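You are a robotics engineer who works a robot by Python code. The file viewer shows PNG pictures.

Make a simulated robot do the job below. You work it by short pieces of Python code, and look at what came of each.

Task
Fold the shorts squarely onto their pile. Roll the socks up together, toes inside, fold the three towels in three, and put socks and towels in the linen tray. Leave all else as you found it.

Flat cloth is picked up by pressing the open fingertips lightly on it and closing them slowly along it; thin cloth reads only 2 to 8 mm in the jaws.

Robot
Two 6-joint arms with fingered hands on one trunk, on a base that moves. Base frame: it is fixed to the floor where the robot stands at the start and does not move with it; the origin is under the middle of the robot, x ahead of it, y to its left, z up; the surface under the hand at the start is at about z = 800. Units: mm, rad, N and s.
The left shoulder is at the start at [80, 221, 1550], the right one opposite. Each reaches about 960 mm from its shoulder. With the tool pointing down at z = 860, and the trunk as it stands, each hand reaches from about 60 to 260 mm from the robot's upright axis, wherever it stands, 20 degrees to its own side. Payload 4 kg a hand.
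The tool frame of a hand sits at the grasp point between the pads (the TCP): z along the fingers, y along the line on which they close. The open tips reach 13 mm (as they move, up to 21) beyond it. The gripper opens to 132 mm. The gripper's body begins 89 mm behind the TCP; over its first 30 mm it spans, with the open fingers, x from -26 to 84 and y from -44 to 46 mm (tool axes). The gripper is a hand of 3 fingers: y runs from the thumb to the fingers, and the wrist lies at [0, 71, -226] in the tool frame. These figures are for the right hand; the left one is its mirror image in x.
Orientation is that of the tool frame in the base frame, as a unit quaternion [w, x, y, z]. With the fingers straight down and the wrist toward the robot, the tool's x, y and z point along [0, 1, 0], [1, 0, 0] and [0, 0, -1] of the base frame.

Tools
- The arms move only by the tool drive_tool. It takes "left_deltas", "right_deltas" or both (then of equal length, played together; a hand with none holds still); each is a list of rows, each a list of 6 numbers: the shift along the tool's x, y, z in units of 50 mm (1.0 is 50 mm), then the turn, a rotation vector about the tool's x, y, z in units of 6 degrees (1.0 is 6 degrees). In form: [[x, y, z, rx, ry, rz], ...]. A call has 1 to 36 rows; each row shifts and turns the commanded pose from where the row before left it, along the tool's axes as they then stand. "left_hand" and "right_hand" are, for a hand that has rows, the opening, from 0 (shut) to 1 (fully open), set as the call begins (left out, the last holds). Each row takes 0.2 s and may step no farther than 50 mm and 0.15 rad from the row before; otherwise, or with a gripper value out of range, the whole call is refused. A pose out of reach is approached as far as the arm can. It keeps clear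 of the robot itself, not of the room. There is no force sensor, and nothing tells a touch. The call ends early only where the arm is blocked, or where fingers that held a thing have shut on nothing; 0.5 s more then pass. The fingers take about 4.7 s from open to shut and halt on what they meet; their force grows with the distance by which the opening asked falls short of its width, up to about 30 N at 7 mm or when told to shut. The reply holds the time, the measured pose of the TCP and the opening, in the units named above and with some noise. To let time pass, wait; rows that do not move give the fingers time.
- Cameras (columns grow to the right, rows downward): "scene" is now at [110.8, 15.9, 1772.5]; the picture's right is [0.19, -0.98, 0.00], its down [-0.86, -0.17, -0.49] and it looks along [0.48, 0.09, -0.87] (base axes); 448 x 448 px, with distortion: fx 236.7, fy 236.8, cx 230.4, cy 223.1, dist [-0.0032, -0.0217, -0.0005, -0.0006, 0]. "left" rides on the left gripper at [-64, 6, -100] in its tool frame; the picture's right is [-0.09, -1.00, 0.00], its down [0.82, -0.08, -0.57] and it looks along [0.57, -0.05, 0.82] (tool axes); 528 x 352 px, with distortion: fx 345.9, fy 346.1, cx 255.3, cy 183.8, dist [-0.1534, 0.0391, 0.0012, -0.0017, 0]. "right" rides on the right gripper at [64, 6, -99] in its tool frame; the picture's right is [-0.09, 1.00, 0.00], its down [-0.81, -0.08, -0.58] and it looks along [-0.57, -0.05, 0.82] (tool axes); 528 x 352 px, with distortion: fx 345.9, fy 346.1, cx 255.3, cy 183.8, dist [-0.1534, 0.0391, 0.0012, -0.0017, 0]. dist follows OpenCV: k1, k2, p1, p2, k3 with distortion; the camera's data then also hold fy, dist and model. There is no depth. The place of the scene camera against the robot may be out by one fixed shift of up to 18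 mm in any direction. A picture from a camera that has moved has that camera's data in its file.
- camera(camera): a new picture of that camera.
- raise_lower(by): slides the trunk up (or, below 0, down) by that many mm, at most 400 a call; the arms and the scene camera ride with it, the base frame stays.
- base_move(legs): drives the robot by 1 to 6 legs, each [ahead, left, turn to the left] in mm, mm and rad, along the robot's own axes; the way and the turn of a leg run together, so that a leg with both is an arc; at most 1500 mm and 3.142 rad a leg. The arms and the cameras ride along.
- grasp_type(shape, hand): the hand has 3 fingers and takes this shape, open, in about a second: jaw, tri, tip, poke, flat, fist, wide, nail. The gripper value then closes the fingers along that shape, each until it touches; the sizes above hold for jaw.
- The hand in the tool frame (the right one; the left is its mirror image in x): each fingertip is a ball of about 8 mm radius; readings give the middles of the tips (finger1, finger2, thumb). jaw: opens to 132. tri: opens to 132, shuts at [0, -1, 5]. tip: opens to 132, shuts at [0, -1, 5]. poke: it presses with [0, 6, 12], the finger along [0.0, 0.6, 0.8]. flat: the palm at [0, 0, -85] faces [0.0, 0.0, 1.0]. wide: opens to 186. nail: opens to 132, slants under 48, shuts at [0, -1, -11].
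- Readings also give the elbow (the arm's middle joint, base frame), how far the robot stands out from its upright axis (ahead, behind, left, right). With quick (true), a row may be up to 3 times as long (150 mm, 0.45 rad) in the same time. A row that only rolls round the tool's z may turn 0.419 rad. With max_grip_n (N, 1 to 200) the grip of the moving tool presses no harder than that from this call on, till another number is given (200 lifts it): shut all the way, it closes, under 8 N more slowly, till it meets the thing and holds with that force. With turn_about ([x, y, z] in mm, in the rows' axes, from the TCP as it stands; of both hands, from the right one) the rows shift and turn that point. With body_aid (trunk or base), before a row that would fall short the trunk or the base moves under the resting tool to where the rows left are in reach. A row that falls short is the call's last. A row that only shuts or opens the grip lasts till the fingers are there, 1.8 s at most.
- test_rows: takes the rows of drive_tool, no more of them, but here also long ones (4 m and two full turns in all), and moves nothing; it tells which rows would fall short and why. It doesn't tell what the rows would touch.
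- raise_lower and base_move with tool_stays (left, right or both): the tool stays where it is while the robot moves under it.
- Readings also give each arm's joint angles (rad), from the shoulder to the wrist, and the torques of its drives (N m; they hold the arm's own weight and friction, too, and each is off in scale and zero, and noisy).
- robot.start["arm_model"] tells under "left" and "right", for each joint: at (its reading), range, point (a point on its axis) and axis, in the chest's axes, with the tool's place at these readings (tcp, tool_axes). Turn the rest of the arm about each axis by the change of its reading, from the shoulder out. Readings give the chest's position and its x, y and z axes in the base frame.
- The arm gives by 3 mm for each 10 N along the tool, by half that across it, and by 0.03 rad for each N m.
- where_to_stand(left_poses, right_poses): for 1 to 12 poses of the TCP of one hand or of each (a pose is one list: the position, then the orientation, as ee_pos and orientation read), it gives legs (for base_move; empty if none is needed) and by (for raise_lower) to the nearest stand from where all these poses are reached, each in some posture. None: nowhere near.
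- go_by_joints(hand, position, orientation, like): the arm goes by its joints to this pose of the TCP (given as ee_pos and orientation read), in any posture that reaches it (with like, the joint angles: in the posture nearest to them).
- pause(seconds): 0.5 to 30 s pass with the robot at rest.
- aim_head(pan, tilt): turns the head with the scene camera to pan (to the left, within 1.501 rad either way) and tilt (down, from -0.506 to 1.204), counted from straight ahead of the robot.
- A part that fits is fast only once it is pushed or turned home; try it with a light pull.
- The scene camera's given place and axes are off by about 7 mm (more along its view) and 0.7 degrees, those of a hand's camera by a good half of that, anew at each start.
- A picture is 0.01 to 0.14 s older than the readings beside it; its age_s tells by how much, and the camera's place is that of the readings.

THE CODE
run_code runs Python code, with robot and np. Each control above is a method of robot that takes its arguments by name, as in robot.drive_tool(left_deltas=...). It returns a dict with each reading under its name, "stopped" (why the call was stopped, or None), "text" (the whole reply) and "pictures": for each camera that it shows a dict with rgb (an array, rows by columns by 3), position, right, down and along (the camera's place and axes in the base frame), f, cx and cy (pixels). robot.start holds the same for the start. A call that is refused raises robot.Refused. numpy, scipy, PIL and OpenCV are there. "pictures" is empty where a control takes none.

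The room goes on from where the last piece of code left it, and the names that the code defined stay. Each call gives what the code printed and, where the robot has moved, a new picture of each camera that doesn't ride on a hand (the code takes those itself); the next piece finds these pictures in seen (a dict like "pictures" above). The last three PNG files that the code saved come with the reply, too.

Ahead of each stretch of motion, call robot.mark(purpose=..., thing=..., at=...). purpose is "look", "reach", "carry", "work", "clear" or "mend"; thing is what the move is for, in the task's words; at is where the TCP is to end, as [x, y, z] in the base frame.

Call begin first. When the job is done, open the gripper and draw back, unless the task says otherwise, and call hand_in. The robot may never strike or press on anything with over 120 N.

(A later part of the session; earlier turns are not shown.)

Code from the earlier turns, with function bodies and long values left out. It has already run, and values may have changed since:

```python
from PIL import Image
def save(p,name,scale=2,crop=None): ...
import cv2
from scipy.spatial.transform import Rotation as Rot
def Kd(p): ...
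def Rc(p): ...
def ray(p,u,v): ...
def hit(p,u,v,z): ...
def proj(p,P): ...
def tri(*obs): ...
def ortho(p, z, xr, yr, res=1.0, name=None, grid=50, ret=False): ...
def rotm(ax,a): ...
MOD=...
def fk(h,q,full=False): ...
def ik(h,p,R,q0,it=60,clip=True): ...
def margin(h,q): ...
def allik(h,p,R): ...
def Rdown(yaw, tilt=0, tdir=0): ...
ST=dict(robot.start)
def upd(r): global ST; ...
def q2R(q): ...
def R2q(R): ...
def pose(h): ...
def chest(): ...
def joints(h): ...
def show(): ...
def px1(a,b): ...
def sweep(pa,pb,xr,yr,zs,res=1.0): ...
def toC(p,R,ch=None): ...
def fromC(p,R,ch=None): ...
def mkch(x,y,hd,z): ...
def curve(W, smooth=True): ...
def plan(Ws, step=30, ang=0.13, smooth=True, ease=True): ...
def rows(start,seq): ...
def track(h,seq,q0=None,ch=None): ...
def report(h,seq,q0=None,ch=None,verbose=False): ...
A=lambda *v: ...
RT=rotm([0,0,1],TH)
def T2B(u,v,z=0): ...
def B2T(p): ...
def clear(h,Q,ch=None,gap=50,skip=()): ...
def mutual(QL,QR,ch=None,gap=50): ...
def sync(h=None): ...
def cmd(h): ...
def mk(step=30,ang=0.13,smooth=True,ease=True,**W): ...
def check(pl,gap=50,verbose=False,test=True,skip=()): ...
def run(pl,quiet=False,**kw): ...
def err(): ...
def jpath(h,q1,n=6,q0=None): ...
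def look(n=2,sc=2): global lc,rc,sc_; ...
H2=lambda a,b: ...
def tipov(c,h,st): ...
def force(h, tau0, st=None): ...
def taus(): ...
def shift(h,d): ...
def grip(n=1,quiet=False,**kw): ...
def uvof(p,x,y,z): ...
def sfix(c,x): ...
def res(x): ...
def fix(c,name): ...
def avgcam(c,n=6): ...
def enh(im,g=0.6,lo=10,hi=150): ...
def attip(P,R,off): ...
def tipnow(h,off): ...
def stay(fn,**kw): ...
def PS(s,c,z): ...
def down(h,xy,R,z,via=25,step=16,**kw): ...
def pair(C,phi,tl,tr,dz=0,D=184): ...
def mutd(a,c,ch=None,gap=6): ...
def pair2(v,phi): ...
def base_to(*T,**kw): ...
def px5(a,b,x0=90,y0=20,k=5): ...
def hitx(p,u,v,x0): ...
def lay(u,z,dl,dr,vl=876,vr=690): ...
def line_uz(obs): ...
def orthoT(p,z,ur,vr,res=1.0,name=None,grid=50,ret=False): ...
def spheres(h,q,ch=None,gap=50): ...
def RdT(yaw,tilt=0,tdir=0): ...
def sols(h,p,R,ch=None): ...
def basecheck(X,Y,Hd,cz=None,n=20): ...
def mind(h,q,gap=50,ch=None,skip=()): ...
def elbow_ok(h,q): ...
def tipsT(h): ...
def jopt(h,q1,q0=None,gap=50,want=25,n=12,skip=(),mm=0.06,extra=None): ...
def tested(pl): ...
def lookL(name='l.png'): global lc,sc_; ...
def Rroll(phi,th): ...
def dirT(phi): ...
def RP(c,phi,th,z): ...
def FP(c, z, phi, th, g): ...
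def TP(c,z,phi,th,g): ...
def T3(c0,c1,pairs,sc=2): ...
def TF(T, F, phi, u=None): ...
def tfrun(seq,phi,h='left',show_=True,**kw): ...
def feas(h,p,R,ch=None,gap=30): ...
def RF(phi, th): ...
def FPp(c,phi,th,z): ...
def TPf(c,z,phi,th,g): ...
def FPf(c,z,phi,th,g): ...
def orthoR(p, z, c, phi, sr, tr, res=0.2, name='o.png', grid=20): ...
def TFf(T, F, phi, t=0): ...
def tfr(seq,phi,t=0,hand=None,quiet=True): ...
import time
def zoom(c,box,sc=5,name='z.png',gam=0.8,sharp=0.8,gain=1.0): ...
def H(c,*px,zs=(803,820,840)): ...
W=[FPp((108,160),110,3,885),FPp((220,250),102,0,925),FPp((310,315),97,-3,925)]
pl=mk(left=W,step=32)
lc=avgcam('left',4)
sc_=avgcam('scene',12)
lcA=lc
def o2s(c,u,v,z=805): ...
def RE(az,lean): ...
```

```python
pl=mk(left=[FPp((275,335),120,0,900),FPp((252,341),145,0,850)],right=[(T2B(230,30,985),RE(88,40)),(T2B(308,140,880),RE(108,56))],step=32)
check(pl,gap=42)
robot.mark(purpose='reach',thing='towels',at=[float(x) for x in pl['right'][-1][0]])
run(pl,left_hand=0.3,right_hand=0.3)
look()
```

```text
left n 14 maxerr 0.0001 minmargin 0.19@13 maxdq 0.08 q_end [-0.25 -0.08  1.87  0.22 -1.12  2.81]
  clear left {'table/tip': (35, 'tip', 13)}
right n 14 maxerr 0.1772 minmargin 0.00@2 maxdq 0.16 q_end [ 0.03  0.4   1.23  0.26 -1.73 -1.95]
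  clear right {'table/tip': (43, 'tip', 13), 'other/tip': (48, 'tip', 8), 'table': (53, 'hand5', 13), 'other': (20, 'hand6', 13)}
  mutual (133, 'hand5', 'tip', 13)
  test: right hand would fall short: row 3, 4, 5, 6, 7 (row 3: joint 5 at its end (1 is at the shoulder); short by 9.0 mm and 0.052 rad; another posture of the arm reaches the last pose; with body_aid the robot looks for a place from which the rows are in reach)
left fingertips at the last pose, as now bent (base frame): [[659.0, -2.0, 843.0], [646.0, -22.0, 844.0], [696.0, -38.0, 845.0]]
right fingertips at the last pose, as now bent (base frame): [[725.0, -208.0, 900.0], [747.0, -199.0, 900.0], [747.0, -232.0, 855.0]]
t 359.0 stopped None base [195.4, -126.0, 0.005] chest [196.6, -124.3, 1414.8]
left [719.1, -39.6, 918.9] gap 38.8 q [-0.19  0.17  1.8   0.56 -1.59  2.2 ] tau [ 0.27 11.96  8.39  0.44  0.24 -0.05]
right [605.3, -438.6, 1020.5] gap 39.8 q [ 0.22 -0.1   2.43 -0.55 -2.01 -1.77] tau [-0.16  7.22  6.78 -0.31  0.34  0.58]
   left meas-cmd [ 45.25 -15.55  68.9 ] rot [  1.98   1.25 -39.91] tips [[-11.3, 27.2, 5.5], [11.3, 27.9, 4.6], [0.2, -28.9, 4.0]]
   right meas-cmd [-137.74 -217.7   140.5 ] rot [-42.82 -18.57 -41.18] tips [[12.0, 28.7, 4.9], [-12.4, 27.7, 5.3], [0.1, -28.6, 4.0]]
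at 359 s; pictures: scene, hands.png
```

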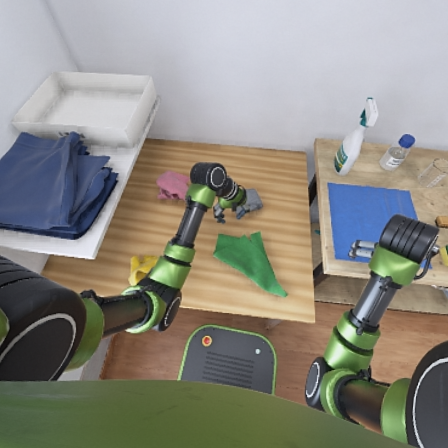

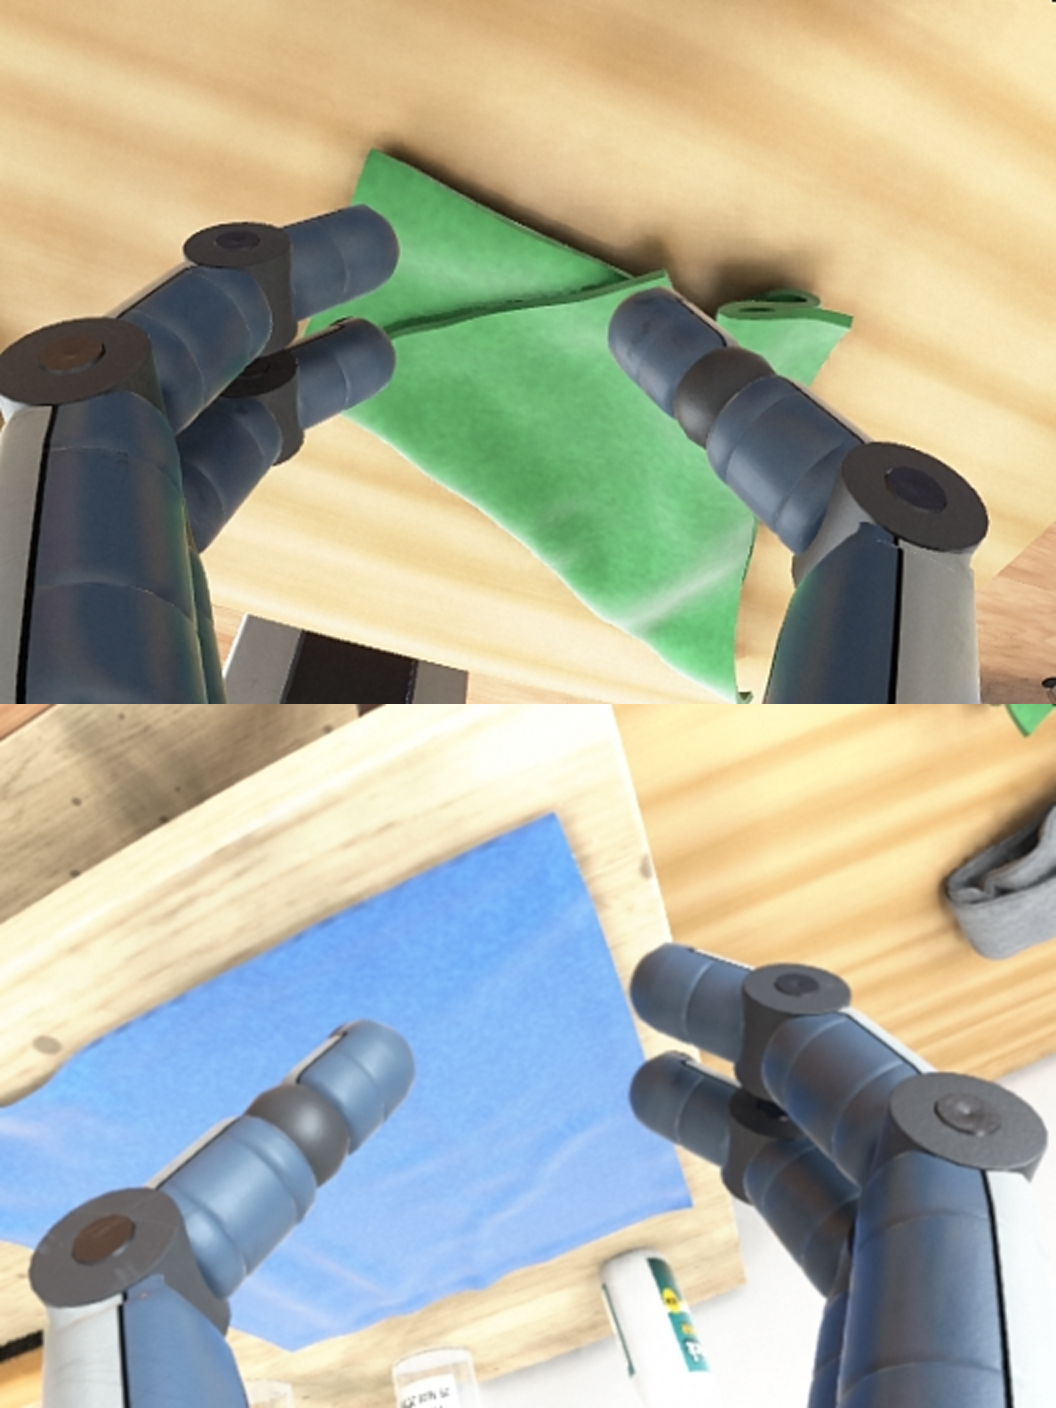

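```python
sync()
def go(pl,purpose=None,thing=None,gap=40,skip=(),minc=4,minm=15,quiet=True,hand=None,dry=False,**kw):
    n=len(next(iter(pl.values()))); Q={}; ok=True; msg=[]
    for h in pl:
        Q[h],E=track(h,pl[h]); m=min(margin(h,q) for q in Q[h])
        c=[mind(h,q,gap,None,tuple(skip)+('table',)) for q in Q[h]]
        msg.append(f'{h} n{n} err {E.max():.3f} margin {m:.2f} clear {min(c):.0f}@{int(np.argmin(c))}')
        if E.max()>2e-3 or min(c)<minc: ok=False; clear(h,Q[h],gap=gap,skip=skip)
    print('; '.join(msg)); mutual(*[Q.get(h,[joints(h)]*n) for h in('left','right')],gap=gap)
    if ok: ok=tested(pl)
    if not ok: raise RuntimeError('not run')
    if dry: return
    if purpose: robot.mark(purpose=purpose,thing=thing,at=[float(x) for x in pl[hand or list(pl)[0]][-1][0]])
    r=run(pl,quiet=quiet,**kw)
    for h in pl:
        d=np.linalg.norm(pose(h)[0]-cmd(h)[0])
        if d>9: print('OFF',h,round(d,1),r['text'][:300])
    return r
pl=mk(left=[FPp((275,335),125,0,895),FPp((252,341),145,0,850)],right=[(T2B(225,55,975),RdT(85,36,45)),(T2B(308,140,880),RE(108,56))],step=32)
go(pl,dry=True)
```

```text
left n13 err 0.000 margin 0.19 clear 87@0; right n13 err 0.000 margin 0.00 clear 20@12
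  mutual (134, 'hand5', 'tip', 12)
at 359 s; pictures: scene
```

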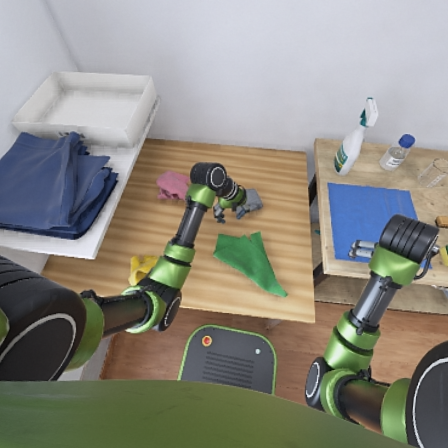

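```python
go(pl,'reach','towels',hand='right')
look()
```

```text
left n13 err 0.000 margin 0.19 clear 87@0; right n13 err 0.000 margin 0.00 clear 20@12
  mutual (134, 'hand5', 'tip', 12)
at 362 s; pictures: scene, hands.png
```

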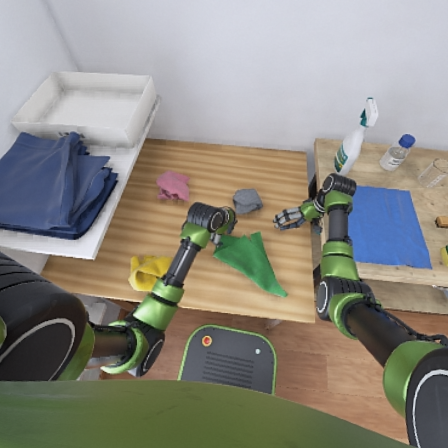

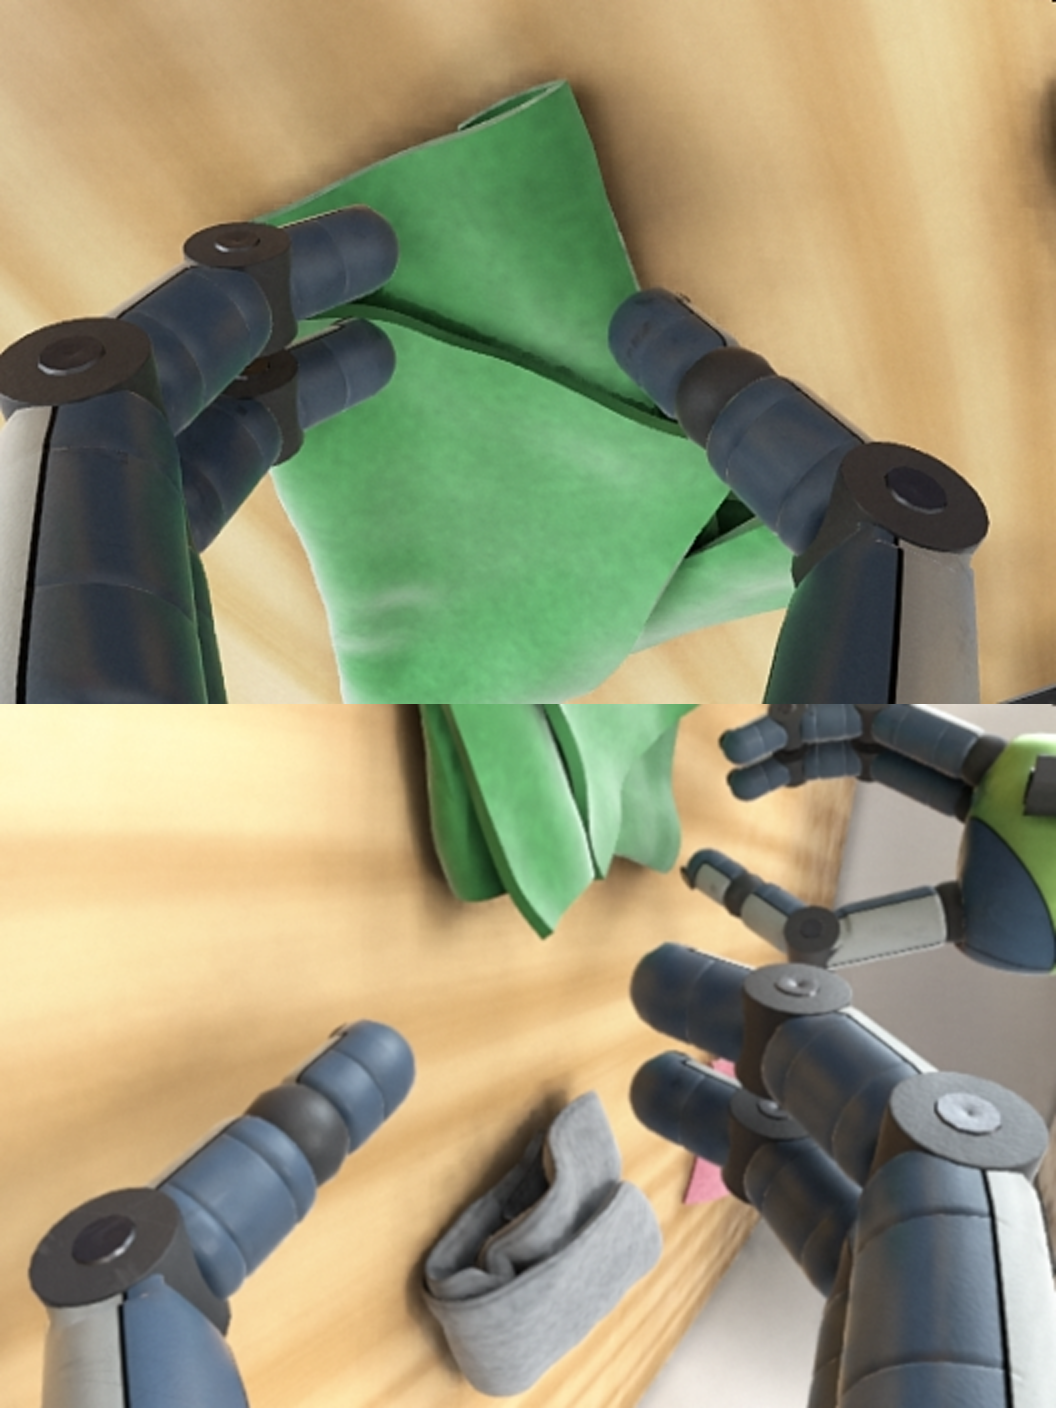

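```python
X,e=tri((lcA,417,149),(rc,272.5,117)); C4=B2T(X); print('C4',C4.round(1),e)
rc=avgcam('right',8); zoom(rc,(190,0,350,130),6,'z.png')
im=np.asarray(rc['rgb']).astype(np.float32)[180:352,195:345]; im=np.rot90(im,1)
im=cv2.resize(np.ascontiguousarray(im),None,fx=6.5,fy=6.5,interpolation=cv2.INTER_CUBIC); im=im+0.8*(im-cv2.GaussianBlur(im,(0,0),9))
Image.fromarray((255*(np.clip(im*1.15,0,255)/255)**0.6).astype(np.uint8)).save('z2.png')
H(rc,(232,97),(215,50),(240,50),(226,0),zs=(810,820,830,840))
```

```text
C4 [296.5 210.7 841.5] [1.6, 1.6]
(232, 97) [[291.0, 213.0, 810.0], [289.0, 200.0, 820.0], [288.0, 187.0, 830.0], [286.0, 174.0, 840.0]]
(215, 50) [[265.0, 195.0, 810.0], [265.0, 184.0, 820.0], [265.0, 172.0, 830.0], [266.0, 161.0, 840.0]]
(240, 50) [[263.0, 218.0, 810.0], [264.0, 204.0, 820.0], [264.0, 191.0, 830.0], [265.0, 178.0, 840.0]]
(226, 0) [[238.0, 202.0, 810.0], [240.0, 190.0, 820.0], [243.0, 178.0, 830.0], [245.0, 166.0, 840.0]]
at 362 s; pictures: z.png, z2.png
```

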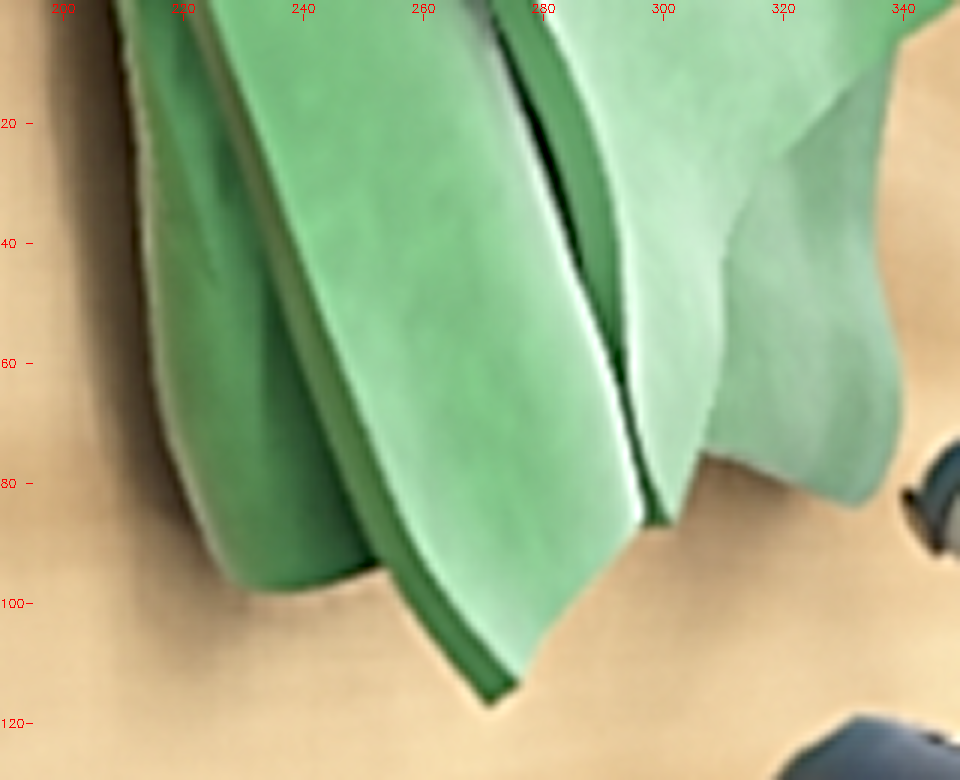

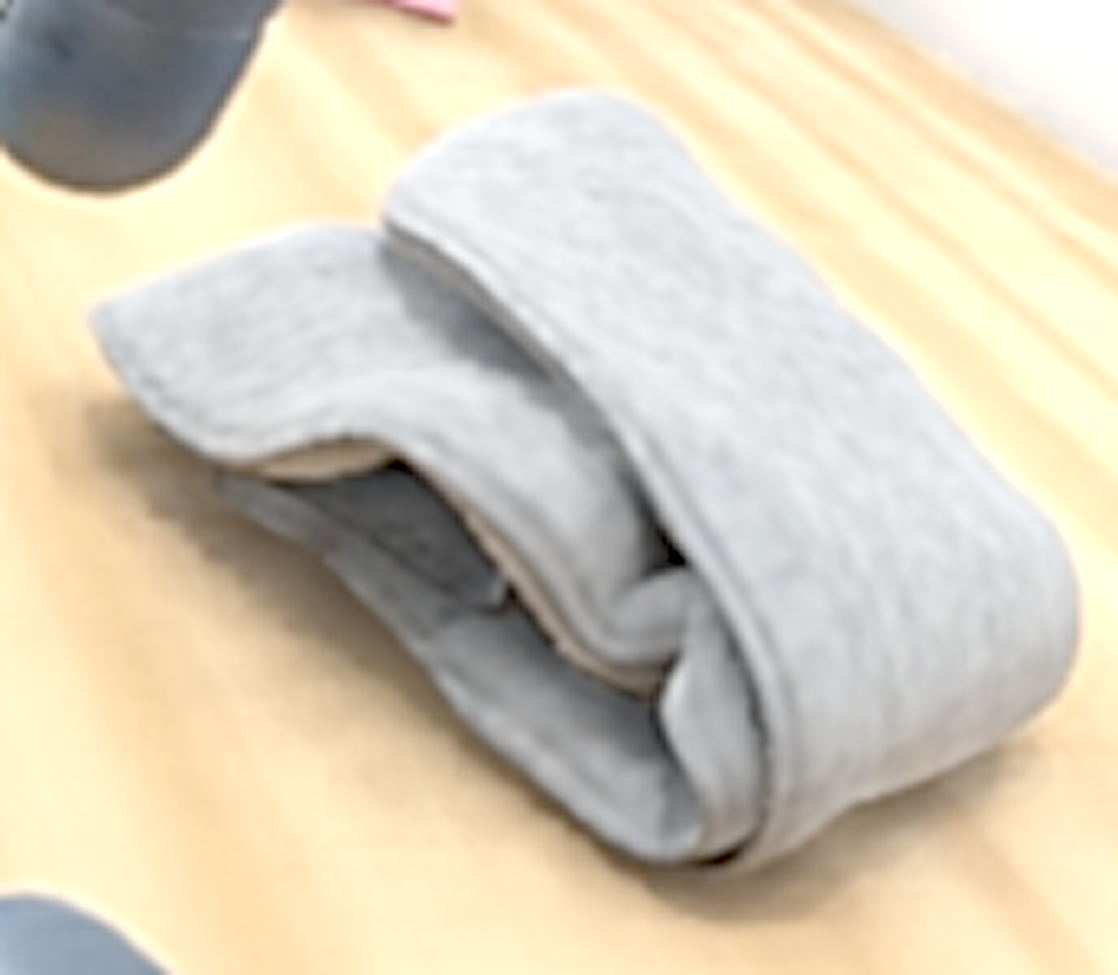

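```python
R1=RE(108,56)
pl=mk(right=[(T2B(296,180,843),R1),(T2B(281,226,841),R1)],step=18)
go(pl,'reach','towels',gap=26,right_hand=0.19); print(tipsT('right'))
look()
```

```text
right n7 err 0.000 margin 0.29 clear 20@0
  mutual (62, 'hand5', 'tip', 6)
[[265.4 237.5 855. ]
 [288.8 245.1 855.2]
 [284.  218.4 821.6]]
at 364 s; pictures: scene, hands.png
```

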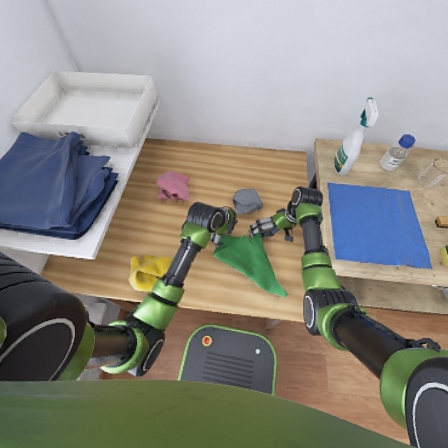

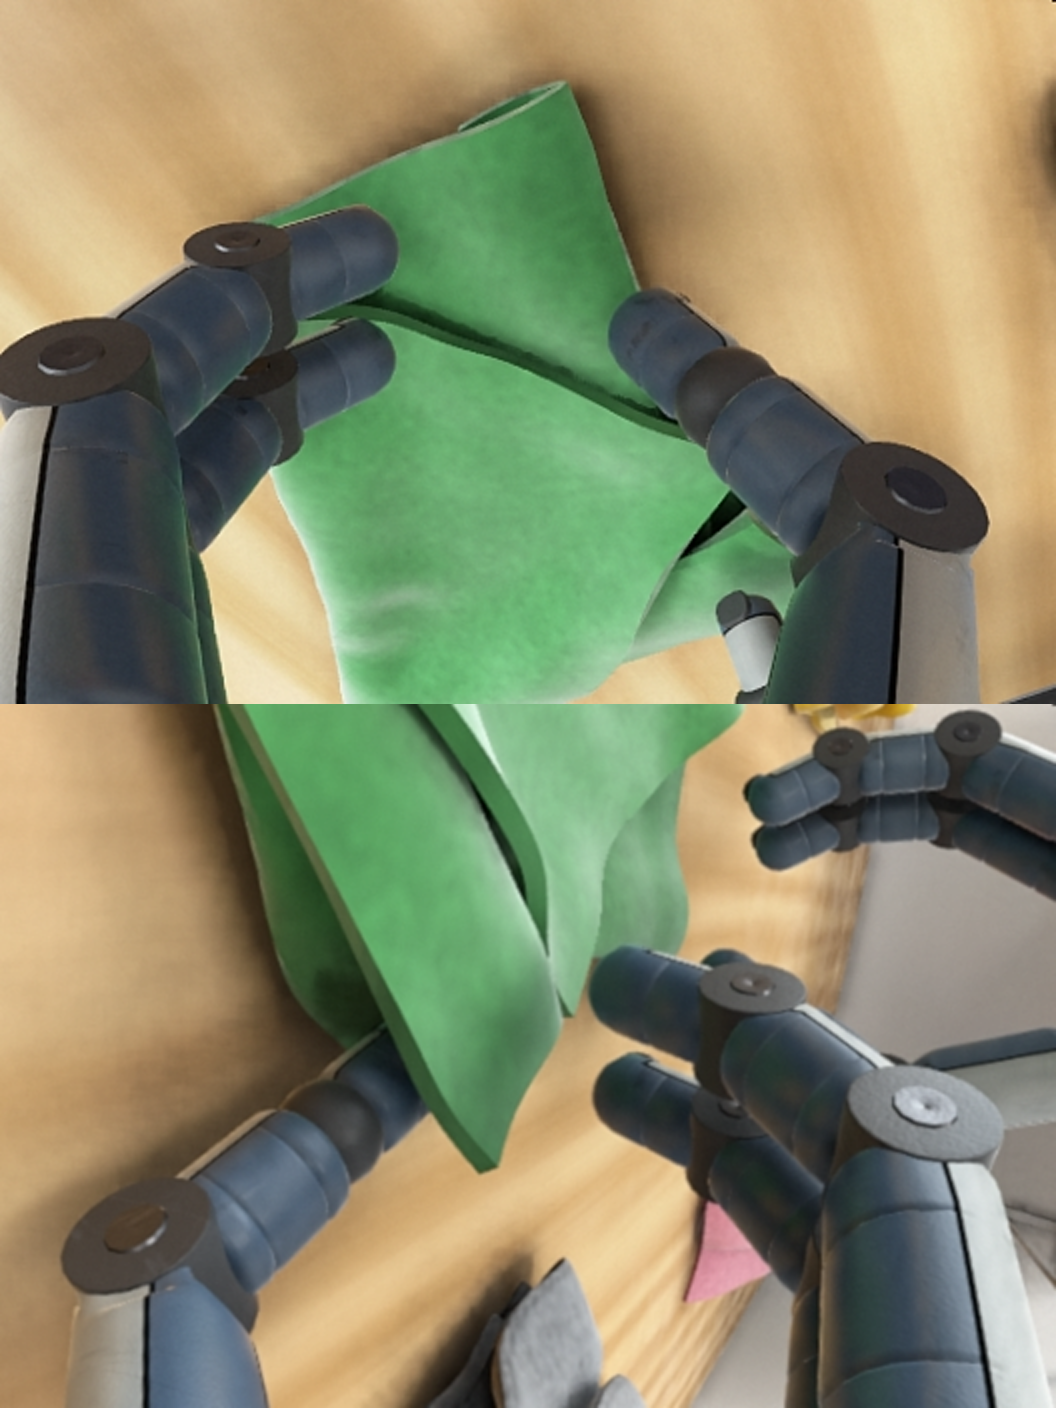

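```python
grip(1,right=0.0,quiet=True); print(ST['right_finger_gap'])
WR=[(T2B(275,215,900),RE(104,52)),(T2B(255,200,1060),RdT(95,45,70)),(T2B(265,215,1225),RdT(90,45,50))]
WL=[FPp((238,385),145,15,900),FPp((205,425),143,42,950),FPp((180,445),140,65,985)]
pl=mk(right=WR,left=WL,step=32)
go(pl,dry=True)
```

```text
0.0
  clear right {'table/tip': (11, 'tip', 0), 'table': (21, 'hand5', 0)}
  clear left {'table/tip': (45, 'tip', 0), 'shelf': (-12, 'wrist', 9), 'pile': (31, 'wrist', 8)}
right n14 err 0.640 margin 0.00 clear 72@0; left n14 err 0.000 margin 0.24 clear -12@9
  mutual (71, 'hand5', 'tip', 0)
Traceback (most recent call last):
  File "code145", line 5, in <module>
    go(pl,dry=True)
    ~~^^^^^^^^^^^^^
  File "code141", line 11, in go
    if not ok: raise RuntimeError('not run')
               ^^^^^^^^^^^^^^^^^^^^^^^^^^^^^
RuntimeError: not run
at 366 s; pictures: scene
```

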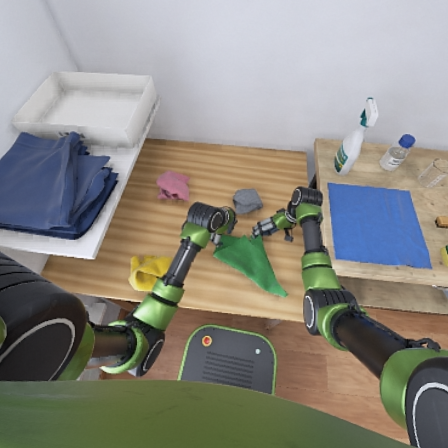

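```python
from scipy.optimize import least_squares
def near(h,p,Rp,q0=None,ch=None,m=0.14,c=18,gap=30,skip=(),wz=1.0,wr=1.0):
    # nearest attitude to Rp at position p, on the branch of q0, with joint margin m and clearance c
    q0=joints(h) if q0 is None else np.array(q0); rng=MOD[h]['rng']; pc,Rc=toC(p,Rp,ch)
    def res(q):
        pp,RR=fk(h,q); w=Rot.from_matrix(Rc.T@RR).as_rotvec()
        return np.r_[(pp-pc)/3,w[0]*wz,w[1]*wz,w[2]*wr,0.03*(q-q0),max(0,c-mind(h,q,gap,ch,tuple(skip)+('table',)))/8]
    lo,hi=rng[:,0]+m,rng[:,1]-m; lo[2]=0.45
    s=least_squares(res,np.clip(q0,lo+1e-3,hi-1e-3),bounds=(lo,hi),max_nfev=80); q=s.x
    P,R=fromC(*fk(h,q),ch); return q,R,np.degrees(Rot.from_matrix(Rp.T@R).magnitude()),np.linalg.norm(P-p)
def desc(R):
    Rt=RT.T@R; z=Rt[:,2]; y=Rt[:,1]
    return 'z az %.0f tilt %.0f | y az %.0f el %.0f'%(np.degrees(np.arctan2(z[1],z[0]))%360,np.degrees(np.arccos(-z[2])),np.degrees(np.arctan2(y[1],y[0]))%360,np.degrees(np.arcsin(y[2])))
def fit(h,W,q0=None,verbose=True,**kw):
    q=q0; out=[]
    for p,R in W:
        q,R2,a,e=near(h,p,R,q,**kw); out.append((p,R2))
        if verbose: print(' ',h,B2T(p).round(0),'dev %.0f'%a,'e %.1f'%e,desc(R2),q.round(2))
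    return out
WR2=fit('right',WR); WL2=fit('left',WL)
```

```text
right [275. 215. 900.] dev 0 e 0.0 z az 104 tilt 52 | y az 104 el 52 [-0.14  0.26  1.51  0.21 -1.81 -1.69]
  right [ 255.  200. 1060.] dev 9 e 0.0 z az 65 tilt 51 | y az 111 el 41 [-0.19  0.04  2.28  0.03 -1.87 -1.4 ]
  right [ 265.  215. 1225.] dev 35 e 0.0 z az 69 tilt 74 | y az 141 el 46 [-0.05  0.21  2.43  0.45 -1.87 -1.33]
  left [238. 385. 900.] dev 0 e 0.0 z az 325 tilt 15 | y az 145 el -15 [-0.05 -0.27  2.12  0.48 -1.    2.56]
  left [205. 425. 950.] dev 7 e 0.0 z az 329 tilt 37 | y az 147 el -37 [ 0.27 -0.54  2.26  1.13 -0.84  1.97]
  left [180. 445. 985.] dev 0 e 0.0 z az 320 tilt 65 | y az 140 el -65 [ 0.71 -0.55  2.06  1.85 -1.37  1.46]
at 366 s; pictures: none, as the robot has not moved
```

```python
WR=fit('right',[(T2B(277,215,900),RE(98,54)),(T2B(268,200,1050),RE(62,55)),(T2B(270,215,1192),RE(25,62))])
WL=fit('left',[FPp((230,385),145,15,900),FPp((170,405),143,35,945),FPp((110,400),140,50,975)])
pl=mk(right=WR,left=WL,step=30)
go(pl,dry=True)
```

```text
right [277. 215. 900.] dev 0 e 0.0 z az 98 tilt 54 | y az 98 el 54 [-0.12  0.23  1.54  0.25 -1.79 -1.6 ]
  right [ 268.  200. 1050.] dev 11 e 0.0 z az 56 tilt 64 | y az 73 el 63 [-0.11 -0.01  2.22  0.29 -1.87 -0.88]
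  right [ 270.  215. 1192.] dev 30 e 0.0 z az 46 tilt 84 | y az 341 el 77 [-0.07  0.03  2.43  0.67 -1.87 -0.29]
  left [230. 385. 900.] dev 0 e 0.0 z az 325 tilt 15 | y az 145 el -15 [-0.05 -0.29  2.13  0.48 -1.    2.57]
  left [170. 405. 945.] dev 0 e 0.0 z az 323 tilt 35 | y az 143 el -35 [ 0.24 -0.6   2.3   1.12 -0.91  1.96]
  left [110. 400. 975.] dev 0 e 0.0 z az 320 tilt 50 | y az 140 el -50 [ 0.62 -0.79  2.3   1.59 -1.26  1.51]
right n14 err 0.000 margin 0.10 clear 73@0; left n14 err 0.000 margin 0.23 clear 25@8
  mutual (70, 'hand5', 'tip', 0)
left hand would fall short: row 9, 10, 11, 12, 13, 14 (row 9: the arm would meet the robot's body; short by 12.0 mm and 0.052 rad; the last pose is in reach with the trunk moved by -650.0 mm; with body_aid the robot looks for a place from which the rows are in reach)
left fingertips at the last pose, as now bent (base frame): [[525.0, 43.0, 950.0], [510.0, 24.0, 949.0], [546.0, 13.0, 994.0]]
right
Traceback (most recent call last):
  File "code148", line 4, in <module>
    go(pl,dry=True)
    ~~^^^^^^^^^^^^^
  File "code141", line 11, in go
    if not ok: raise RuntimeError('not run')
               ^^^^^^^^^^^^^^^^^^^^^^^^^^^^^
RuntimeError: not run
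at 366 s; pictures: scene
```

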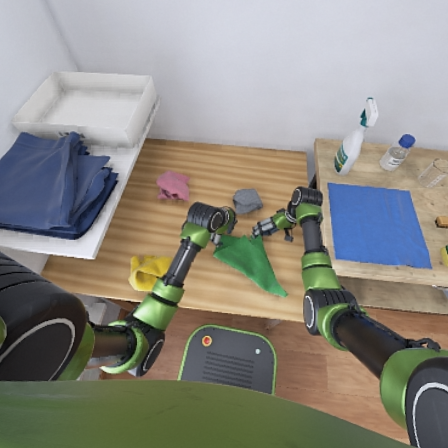

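```python
WR=fit('right',[(T2B(280,215,900),RE(100,54)),(T2B(295,200,1050),RE(70,56)),(T2B(325,205,1205),RdT(70,62,30))])
WL=fit('left',[FPp((245,375),143,12,890),FPp((235,405),140,30,925),FPp((225,420),138,50,950)])
pl=mk(right=WR,left=WL,step=30)
go(pl,'work','towels',hand='right')
time.sleep(2); look(); zoom(sc_,(190,120,320,290),6,'z.png')
```

```text
right [280. 215. 900.] dev 0 e 0.0 z az 100 tilt 54 | y az 100 el 54 [-0.12  0.25  1.51  0.25 -1.79 -1.63]
  right [ 295.  200. 1050.] dev 12 e 0.0 z az 63 tilt 64 | y az 83 el 63 [-0.07  0.09  2.09  0.35 -1.87 -1.04]
  right [ 325.  205. 1205.] dev 8 e 0.0 z az 30 tilt 70 | y az 100 el 43 [-0.39  0.2   2.41 -0.34 -1.87 -0.89]
  left [245. 375. 890.] dev 0 e 0.0 z az 323 tilt 12 | y az 143 el -12 [-0.09 -0.22  2.06  0.45 -1.05  2.58]
  left [235. 405. 925.] dev 0 e 0.0 z az 320 tilt 30 | y az 140 el -30 [ 0.18 -0.37  2.15  0.97 -0.98  2.11]
  left [225. 420. 950.] dev 7 e 0.0 z az 321 tilt 56 | y az 139 el -56 [ 0.44 -0.47  2.02  1.7  -1.07  1.47]
right n14 err 0.000 margin 0.14 clear 75@0; left n14 err 0.000 margin 0.24 clear 8@11
  mutual (69, 'hand5', 'tip', 0)
left hand would fall short: row 11, 12, 13 (row 11: the arm would meet the robot's body; short by 6.0 mm and 0.087 rad; the last pose is in reach with the trunk moved by 100.0 mm; with body_aid the robot looks for a place from which the rows are in reach)
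left fingertips at the last pose, as now bent (base frame): [[641.0, 69.0, 924.0], [626.0, 50.0, 924.0], [658.0, 41.0, 972.0]]
right fingertips 
Traceback (most recent call last):
  File "code149", line 4, in <module>
    go(pl,'work','towels',hand='right')
    ~~^^^^^^^^^^^^^^^^^^^^^^^^^^^^^^^^^
  File "code141", line 11, in go
    if not ok: raise RuntimeError('not run')
               ^^^^^^^^^^^^^^^^^^^^^^^^^^^^^
RuntimeError: not run
at 366 s; pictures: scene
```

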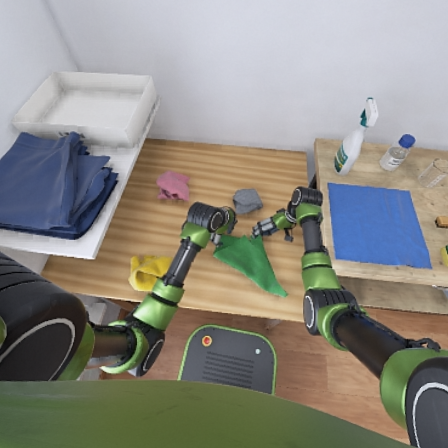

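```python
Q,E=track('left',pl['left'])
for i,q in enumerate(Q): print(i+1,q.round(2),fk('left',q,True)[2][2].round(0))
print(fk('left',Q[0],True)[2].round(0))
for q in([0.24,-0.6,2.3,1.12,-0.91,1.96],[-0.05,-0.29,2.13,0.48,-1.,2.57],[0.22,-0.23,2.52,0,0,0]): print(fk('left',np.array(q),True)[2][2].round(0))
```

```text
1 [-0.21 -0.12  1.93  0.27 -1.1   2.76] [  72.  222. -376.]
2 [-0.14 -0.18  2.02  0.37 -1.07  2.65] [  48.  224. -375.]
3 [-0.08 -0.23  2.07  0.47 -1.04  2.56] [  31.  224. -374.]
4 [-0.02 -0.26  2.1   0.57 -1.01  2.47] [  17.  222. -372.]
5 [ 0.03 -0.29  2.12  0.66 -0.99  2.38] [   6.  218. -370.]
6 [ 0.08 -0.32  2.13  0.76 -0.98  2.3 ] [  -4.  214. -368.]
7 [ 0.12 -0.34  2.14  0.85 -0.98  2.21] [ -11.  209. -366.]
8 [ 0.17 -0.36  2.15  0.95 -0.98  2.12] [ -19.  204. -364.]
9 [ 0.23 -0.39  2.14  1.09 -0.96  2.  ] [ -29.  196. -361.]
10 [ 0.28 -0.42  2.13  1.24 -0.96  1.87] [ -37.  187. -357.]
11 [ 0.33 -0.44  2.1   1.38 -0.98  1.74] [ -42.  179. -355.]
12 [ 0.38 -0.46  2.08  1.52 -1.01  1.62] [ -45.  171. -353.]
13 [ 0.42 -0.47  2.04  1.64 -1.05  1.52] [ -47.  165. -351.]
14 [ 0.44 -0.47  2.02  1.7  -1.07  1.47] [ -47.  162. -351.]
[[  77.  220.  104.]
 [  77.  220.    0.]
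 [  72.  222. -376.]
 [ 184.  198. -387.]
 [ 405.  151. -331.]
 [ 446.  126. -382.]]
[ -98.  177. -331.]
[   7.  224. -370.]
[  30.  210. -373.]
at 366 s; pictures: none, as the robot has not moved
```

```python
def body(h,q):
    e=fk(h,q,True)[2][2]; return np.hypot(e[0]+110,e[1])-205
def near(h,p,Rp,q0=None,ch=None,m=0.14,c=18,gap=30,skip=(),wz=1.0,wr=1.0):
    q0=joints(h) if q0 is None else np.array(q0); rng=MOD[h]['rng']; pc,Rc=toC(p,Rp,ch)
    def res(q):
        pp,RR=fk(h,q); w=Rot.from_matrix(Rc.T@RR).as_rotvec()
        return np.r_[(pp-pc)/3,w[0]*wz,w[1]*wz,w[2]*wr,0.03*(q-q0),max(0,c-mind(h,q,gap,ch,tuple(skip)+('table',)))/8,max(0,-body(h,q))/8]
    lo,hi=rng[:,0]+m,rng[:,1]-m; lo[2]=0.45
    s=least_squares(res,np.clip(q0,lo+1e-3,hi-1e-3),bounds=(lo,hi),max_nfev=80); q=s.x
    P,R=fromC(*fk(h,q),ch); return q,R,np.degrees(Rot.from_matrix(Rp.T@R).magnitude()),np.linalg.norm(P-p)
WL=fit('left',[FPp((245,372),143,12,890),FPp((235,390),140,26,920),FPp((225,400),138,38,940)])
pl=mk(right=WR,left=WL,step=30)
go(pl,'work','towels',hand='right')
time.sleep(2); look(); zoom(sc_,(190,120,320,290),6,'z.png')
```

```text
left [245. 372. 890.] dev 0 e 0.0 z az 323 tilt 12 | y az 143 el -12 [-0.1  -0.22  2.06  0.44 -1.04  2.59]
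  left [235. 390. 920.] dev 0 e 0.0 z az 320 tilt 26 | y az 140 el -26 [ 0.08 -0.34  2.15  0.83 -0.96  2.24]
  left [225. 400. 940.] dev 0 e 0.0 z az 318 tilt 38 | y az 138 el -38 [ 0.25 -0.42  2.15  1.19 -0.99  1.92]
right n14 err 0.000 margin 0.14 clear 75@0; left n14 err 0.000 margin 0.24 clear 22@13
  mutual (69, 'hand5', 'tip', 0)
at 376 s; pictures: scene, hands.png, z.png
```

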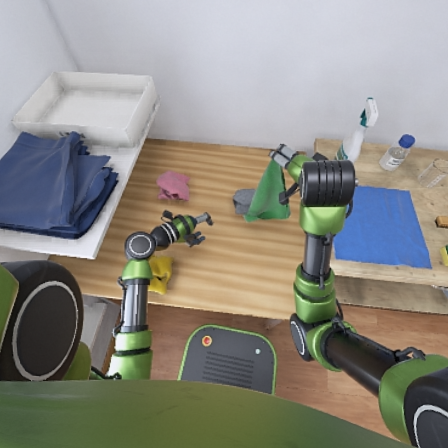

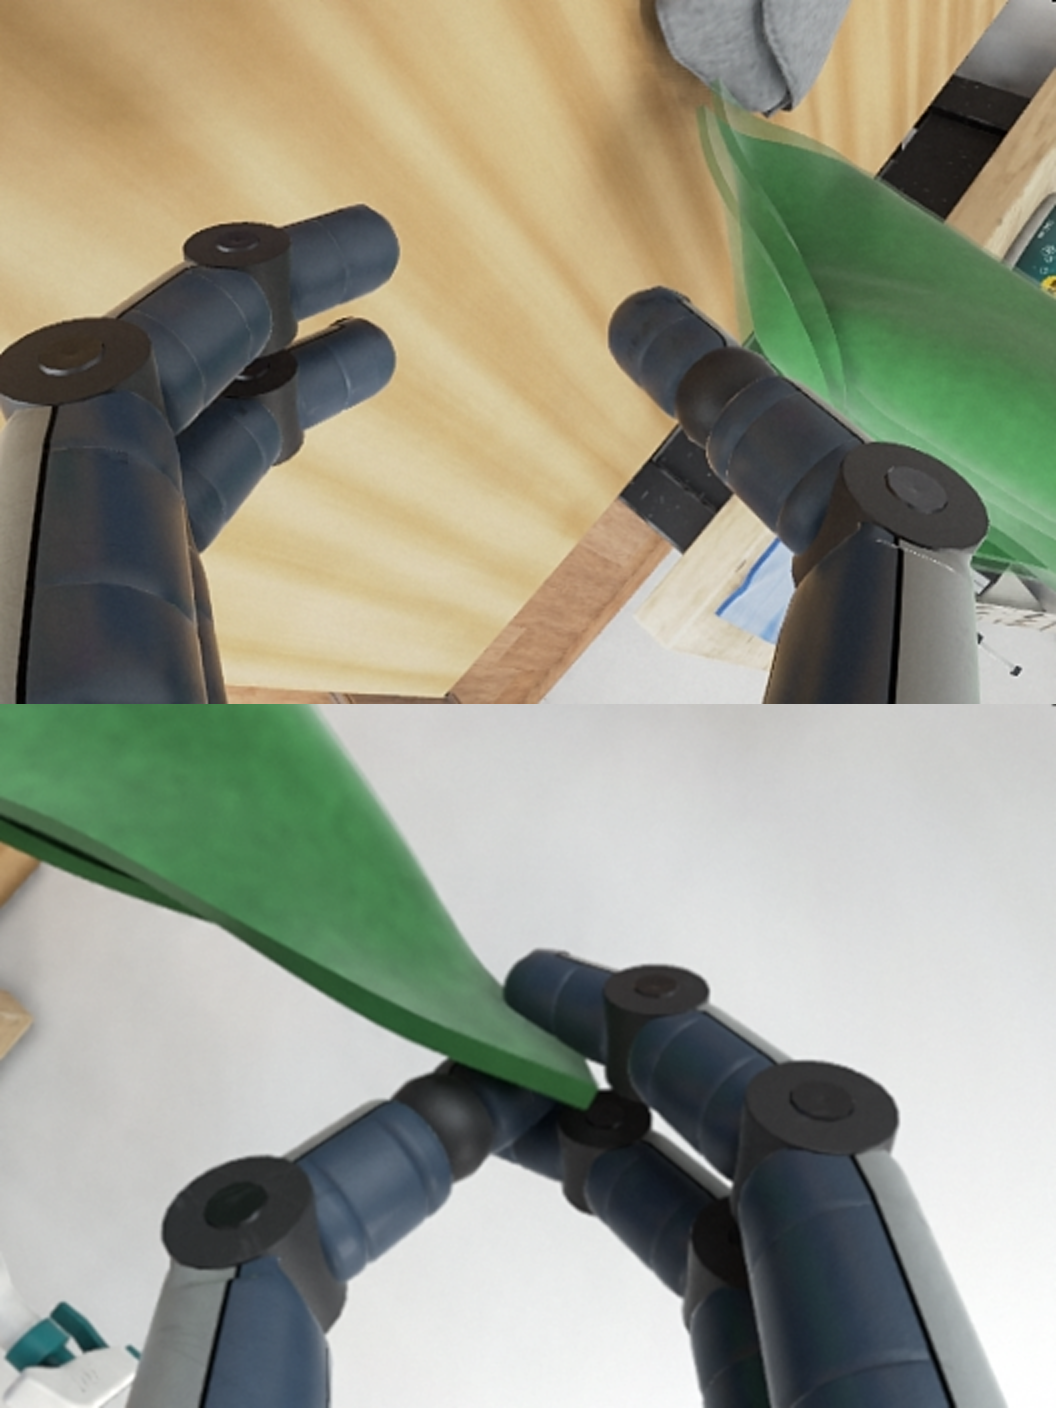

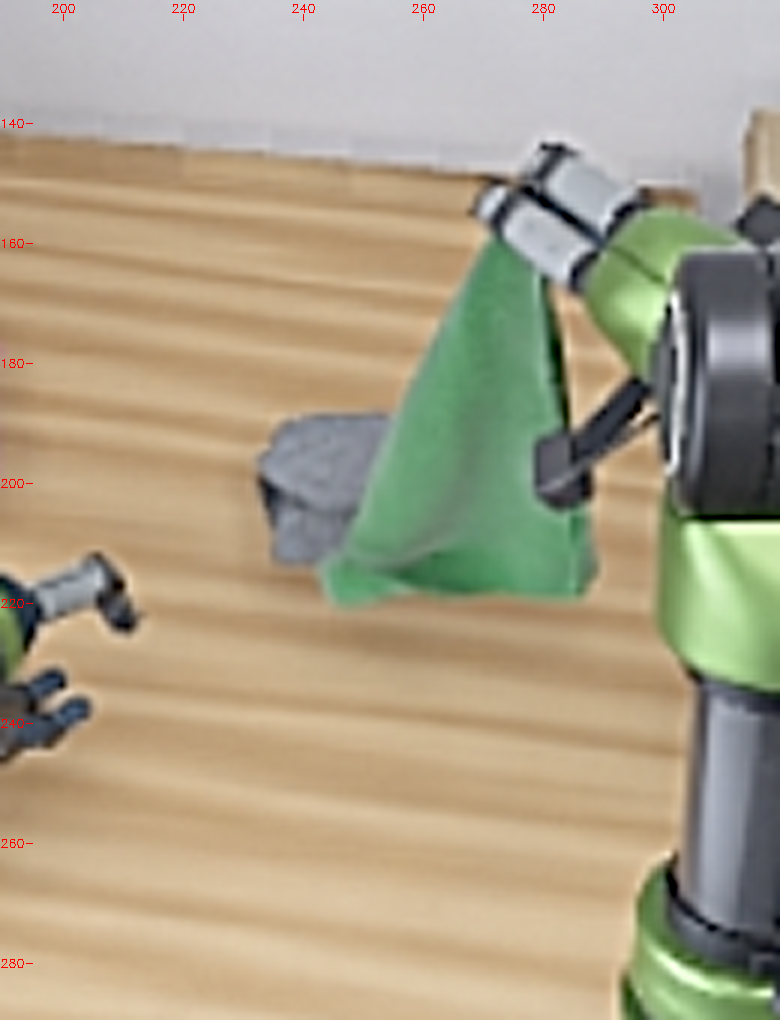

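```python
look(); zoom(sc_,(220,135,310,235),9,'z.png'); zoom(lc,(320,20,528,310),3.6,'z2.png',gam=0.7)
H(sc_,(243,213),(247,220),(287,219),(289,212),(257,214),zs=(850,900,950,1000))
H(lc,(355,45),(420,200),(520,280),(378,170),zs=(850,900,950,1000))
```

```text
(243, 213) [[364.0, 279.0, 850.0], [333.0, 278.0, 900.0], [302.0, 278.0, 950.0], [271.0, 277.0, 1000.0]]
(247, 220) [[334.0, 260.0, 850.0], [305.0, 261.0, 900.0], [276.0, 262.0, 950.0], [247.0, 263.0, 1000.0]]
(287, 219) [[358.0, 108.0, 850.0], [327.0, 118.0, 900.0], [297.0, 129.0, 950.0], [266.0, 139.0, 1000.0]]
(289, 212) [[391.0, 100.0, 850.0], [358.0, 111.0, 900.0], [325.0, 122.0, 950.0], [293.0, 133.0, 1000.0]]
(257, 214) [[366.0, 224.0, 850.0], [335.0, 227.0, 900.0], [304.0, 230.0, 950.0], [273.0, 233.0, 1000.0]]
(355, 45) [[358.0, 290.0, 850.0], [317.0, 350.0, 900.0], [276.0, 410.0, 950.0], [234.0, 469.0, 1000.0]]
(420, 200) [[395.0, -122.0, 850.0], [343.0, 61.0, 900.0], [291.0, 243.0, 950.0], [238.0, 426.0, 1000.0]]
(520, 280) [[-619.0, 3811.0, 850.0], [-369.0, 2820.0, 900.0], [-119.0, 1830.0, 950.0], [132.0, 839.0, 1000.0]]
(378, 170) [[334.0, 105.0, 850.0], [300.0, 220.0, 900.0], [266.0, 335.0, 950.0], [232.0, 450.0, 1000.0]]
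at 376 s; pictures: hands.png, z.png, z2.png
```

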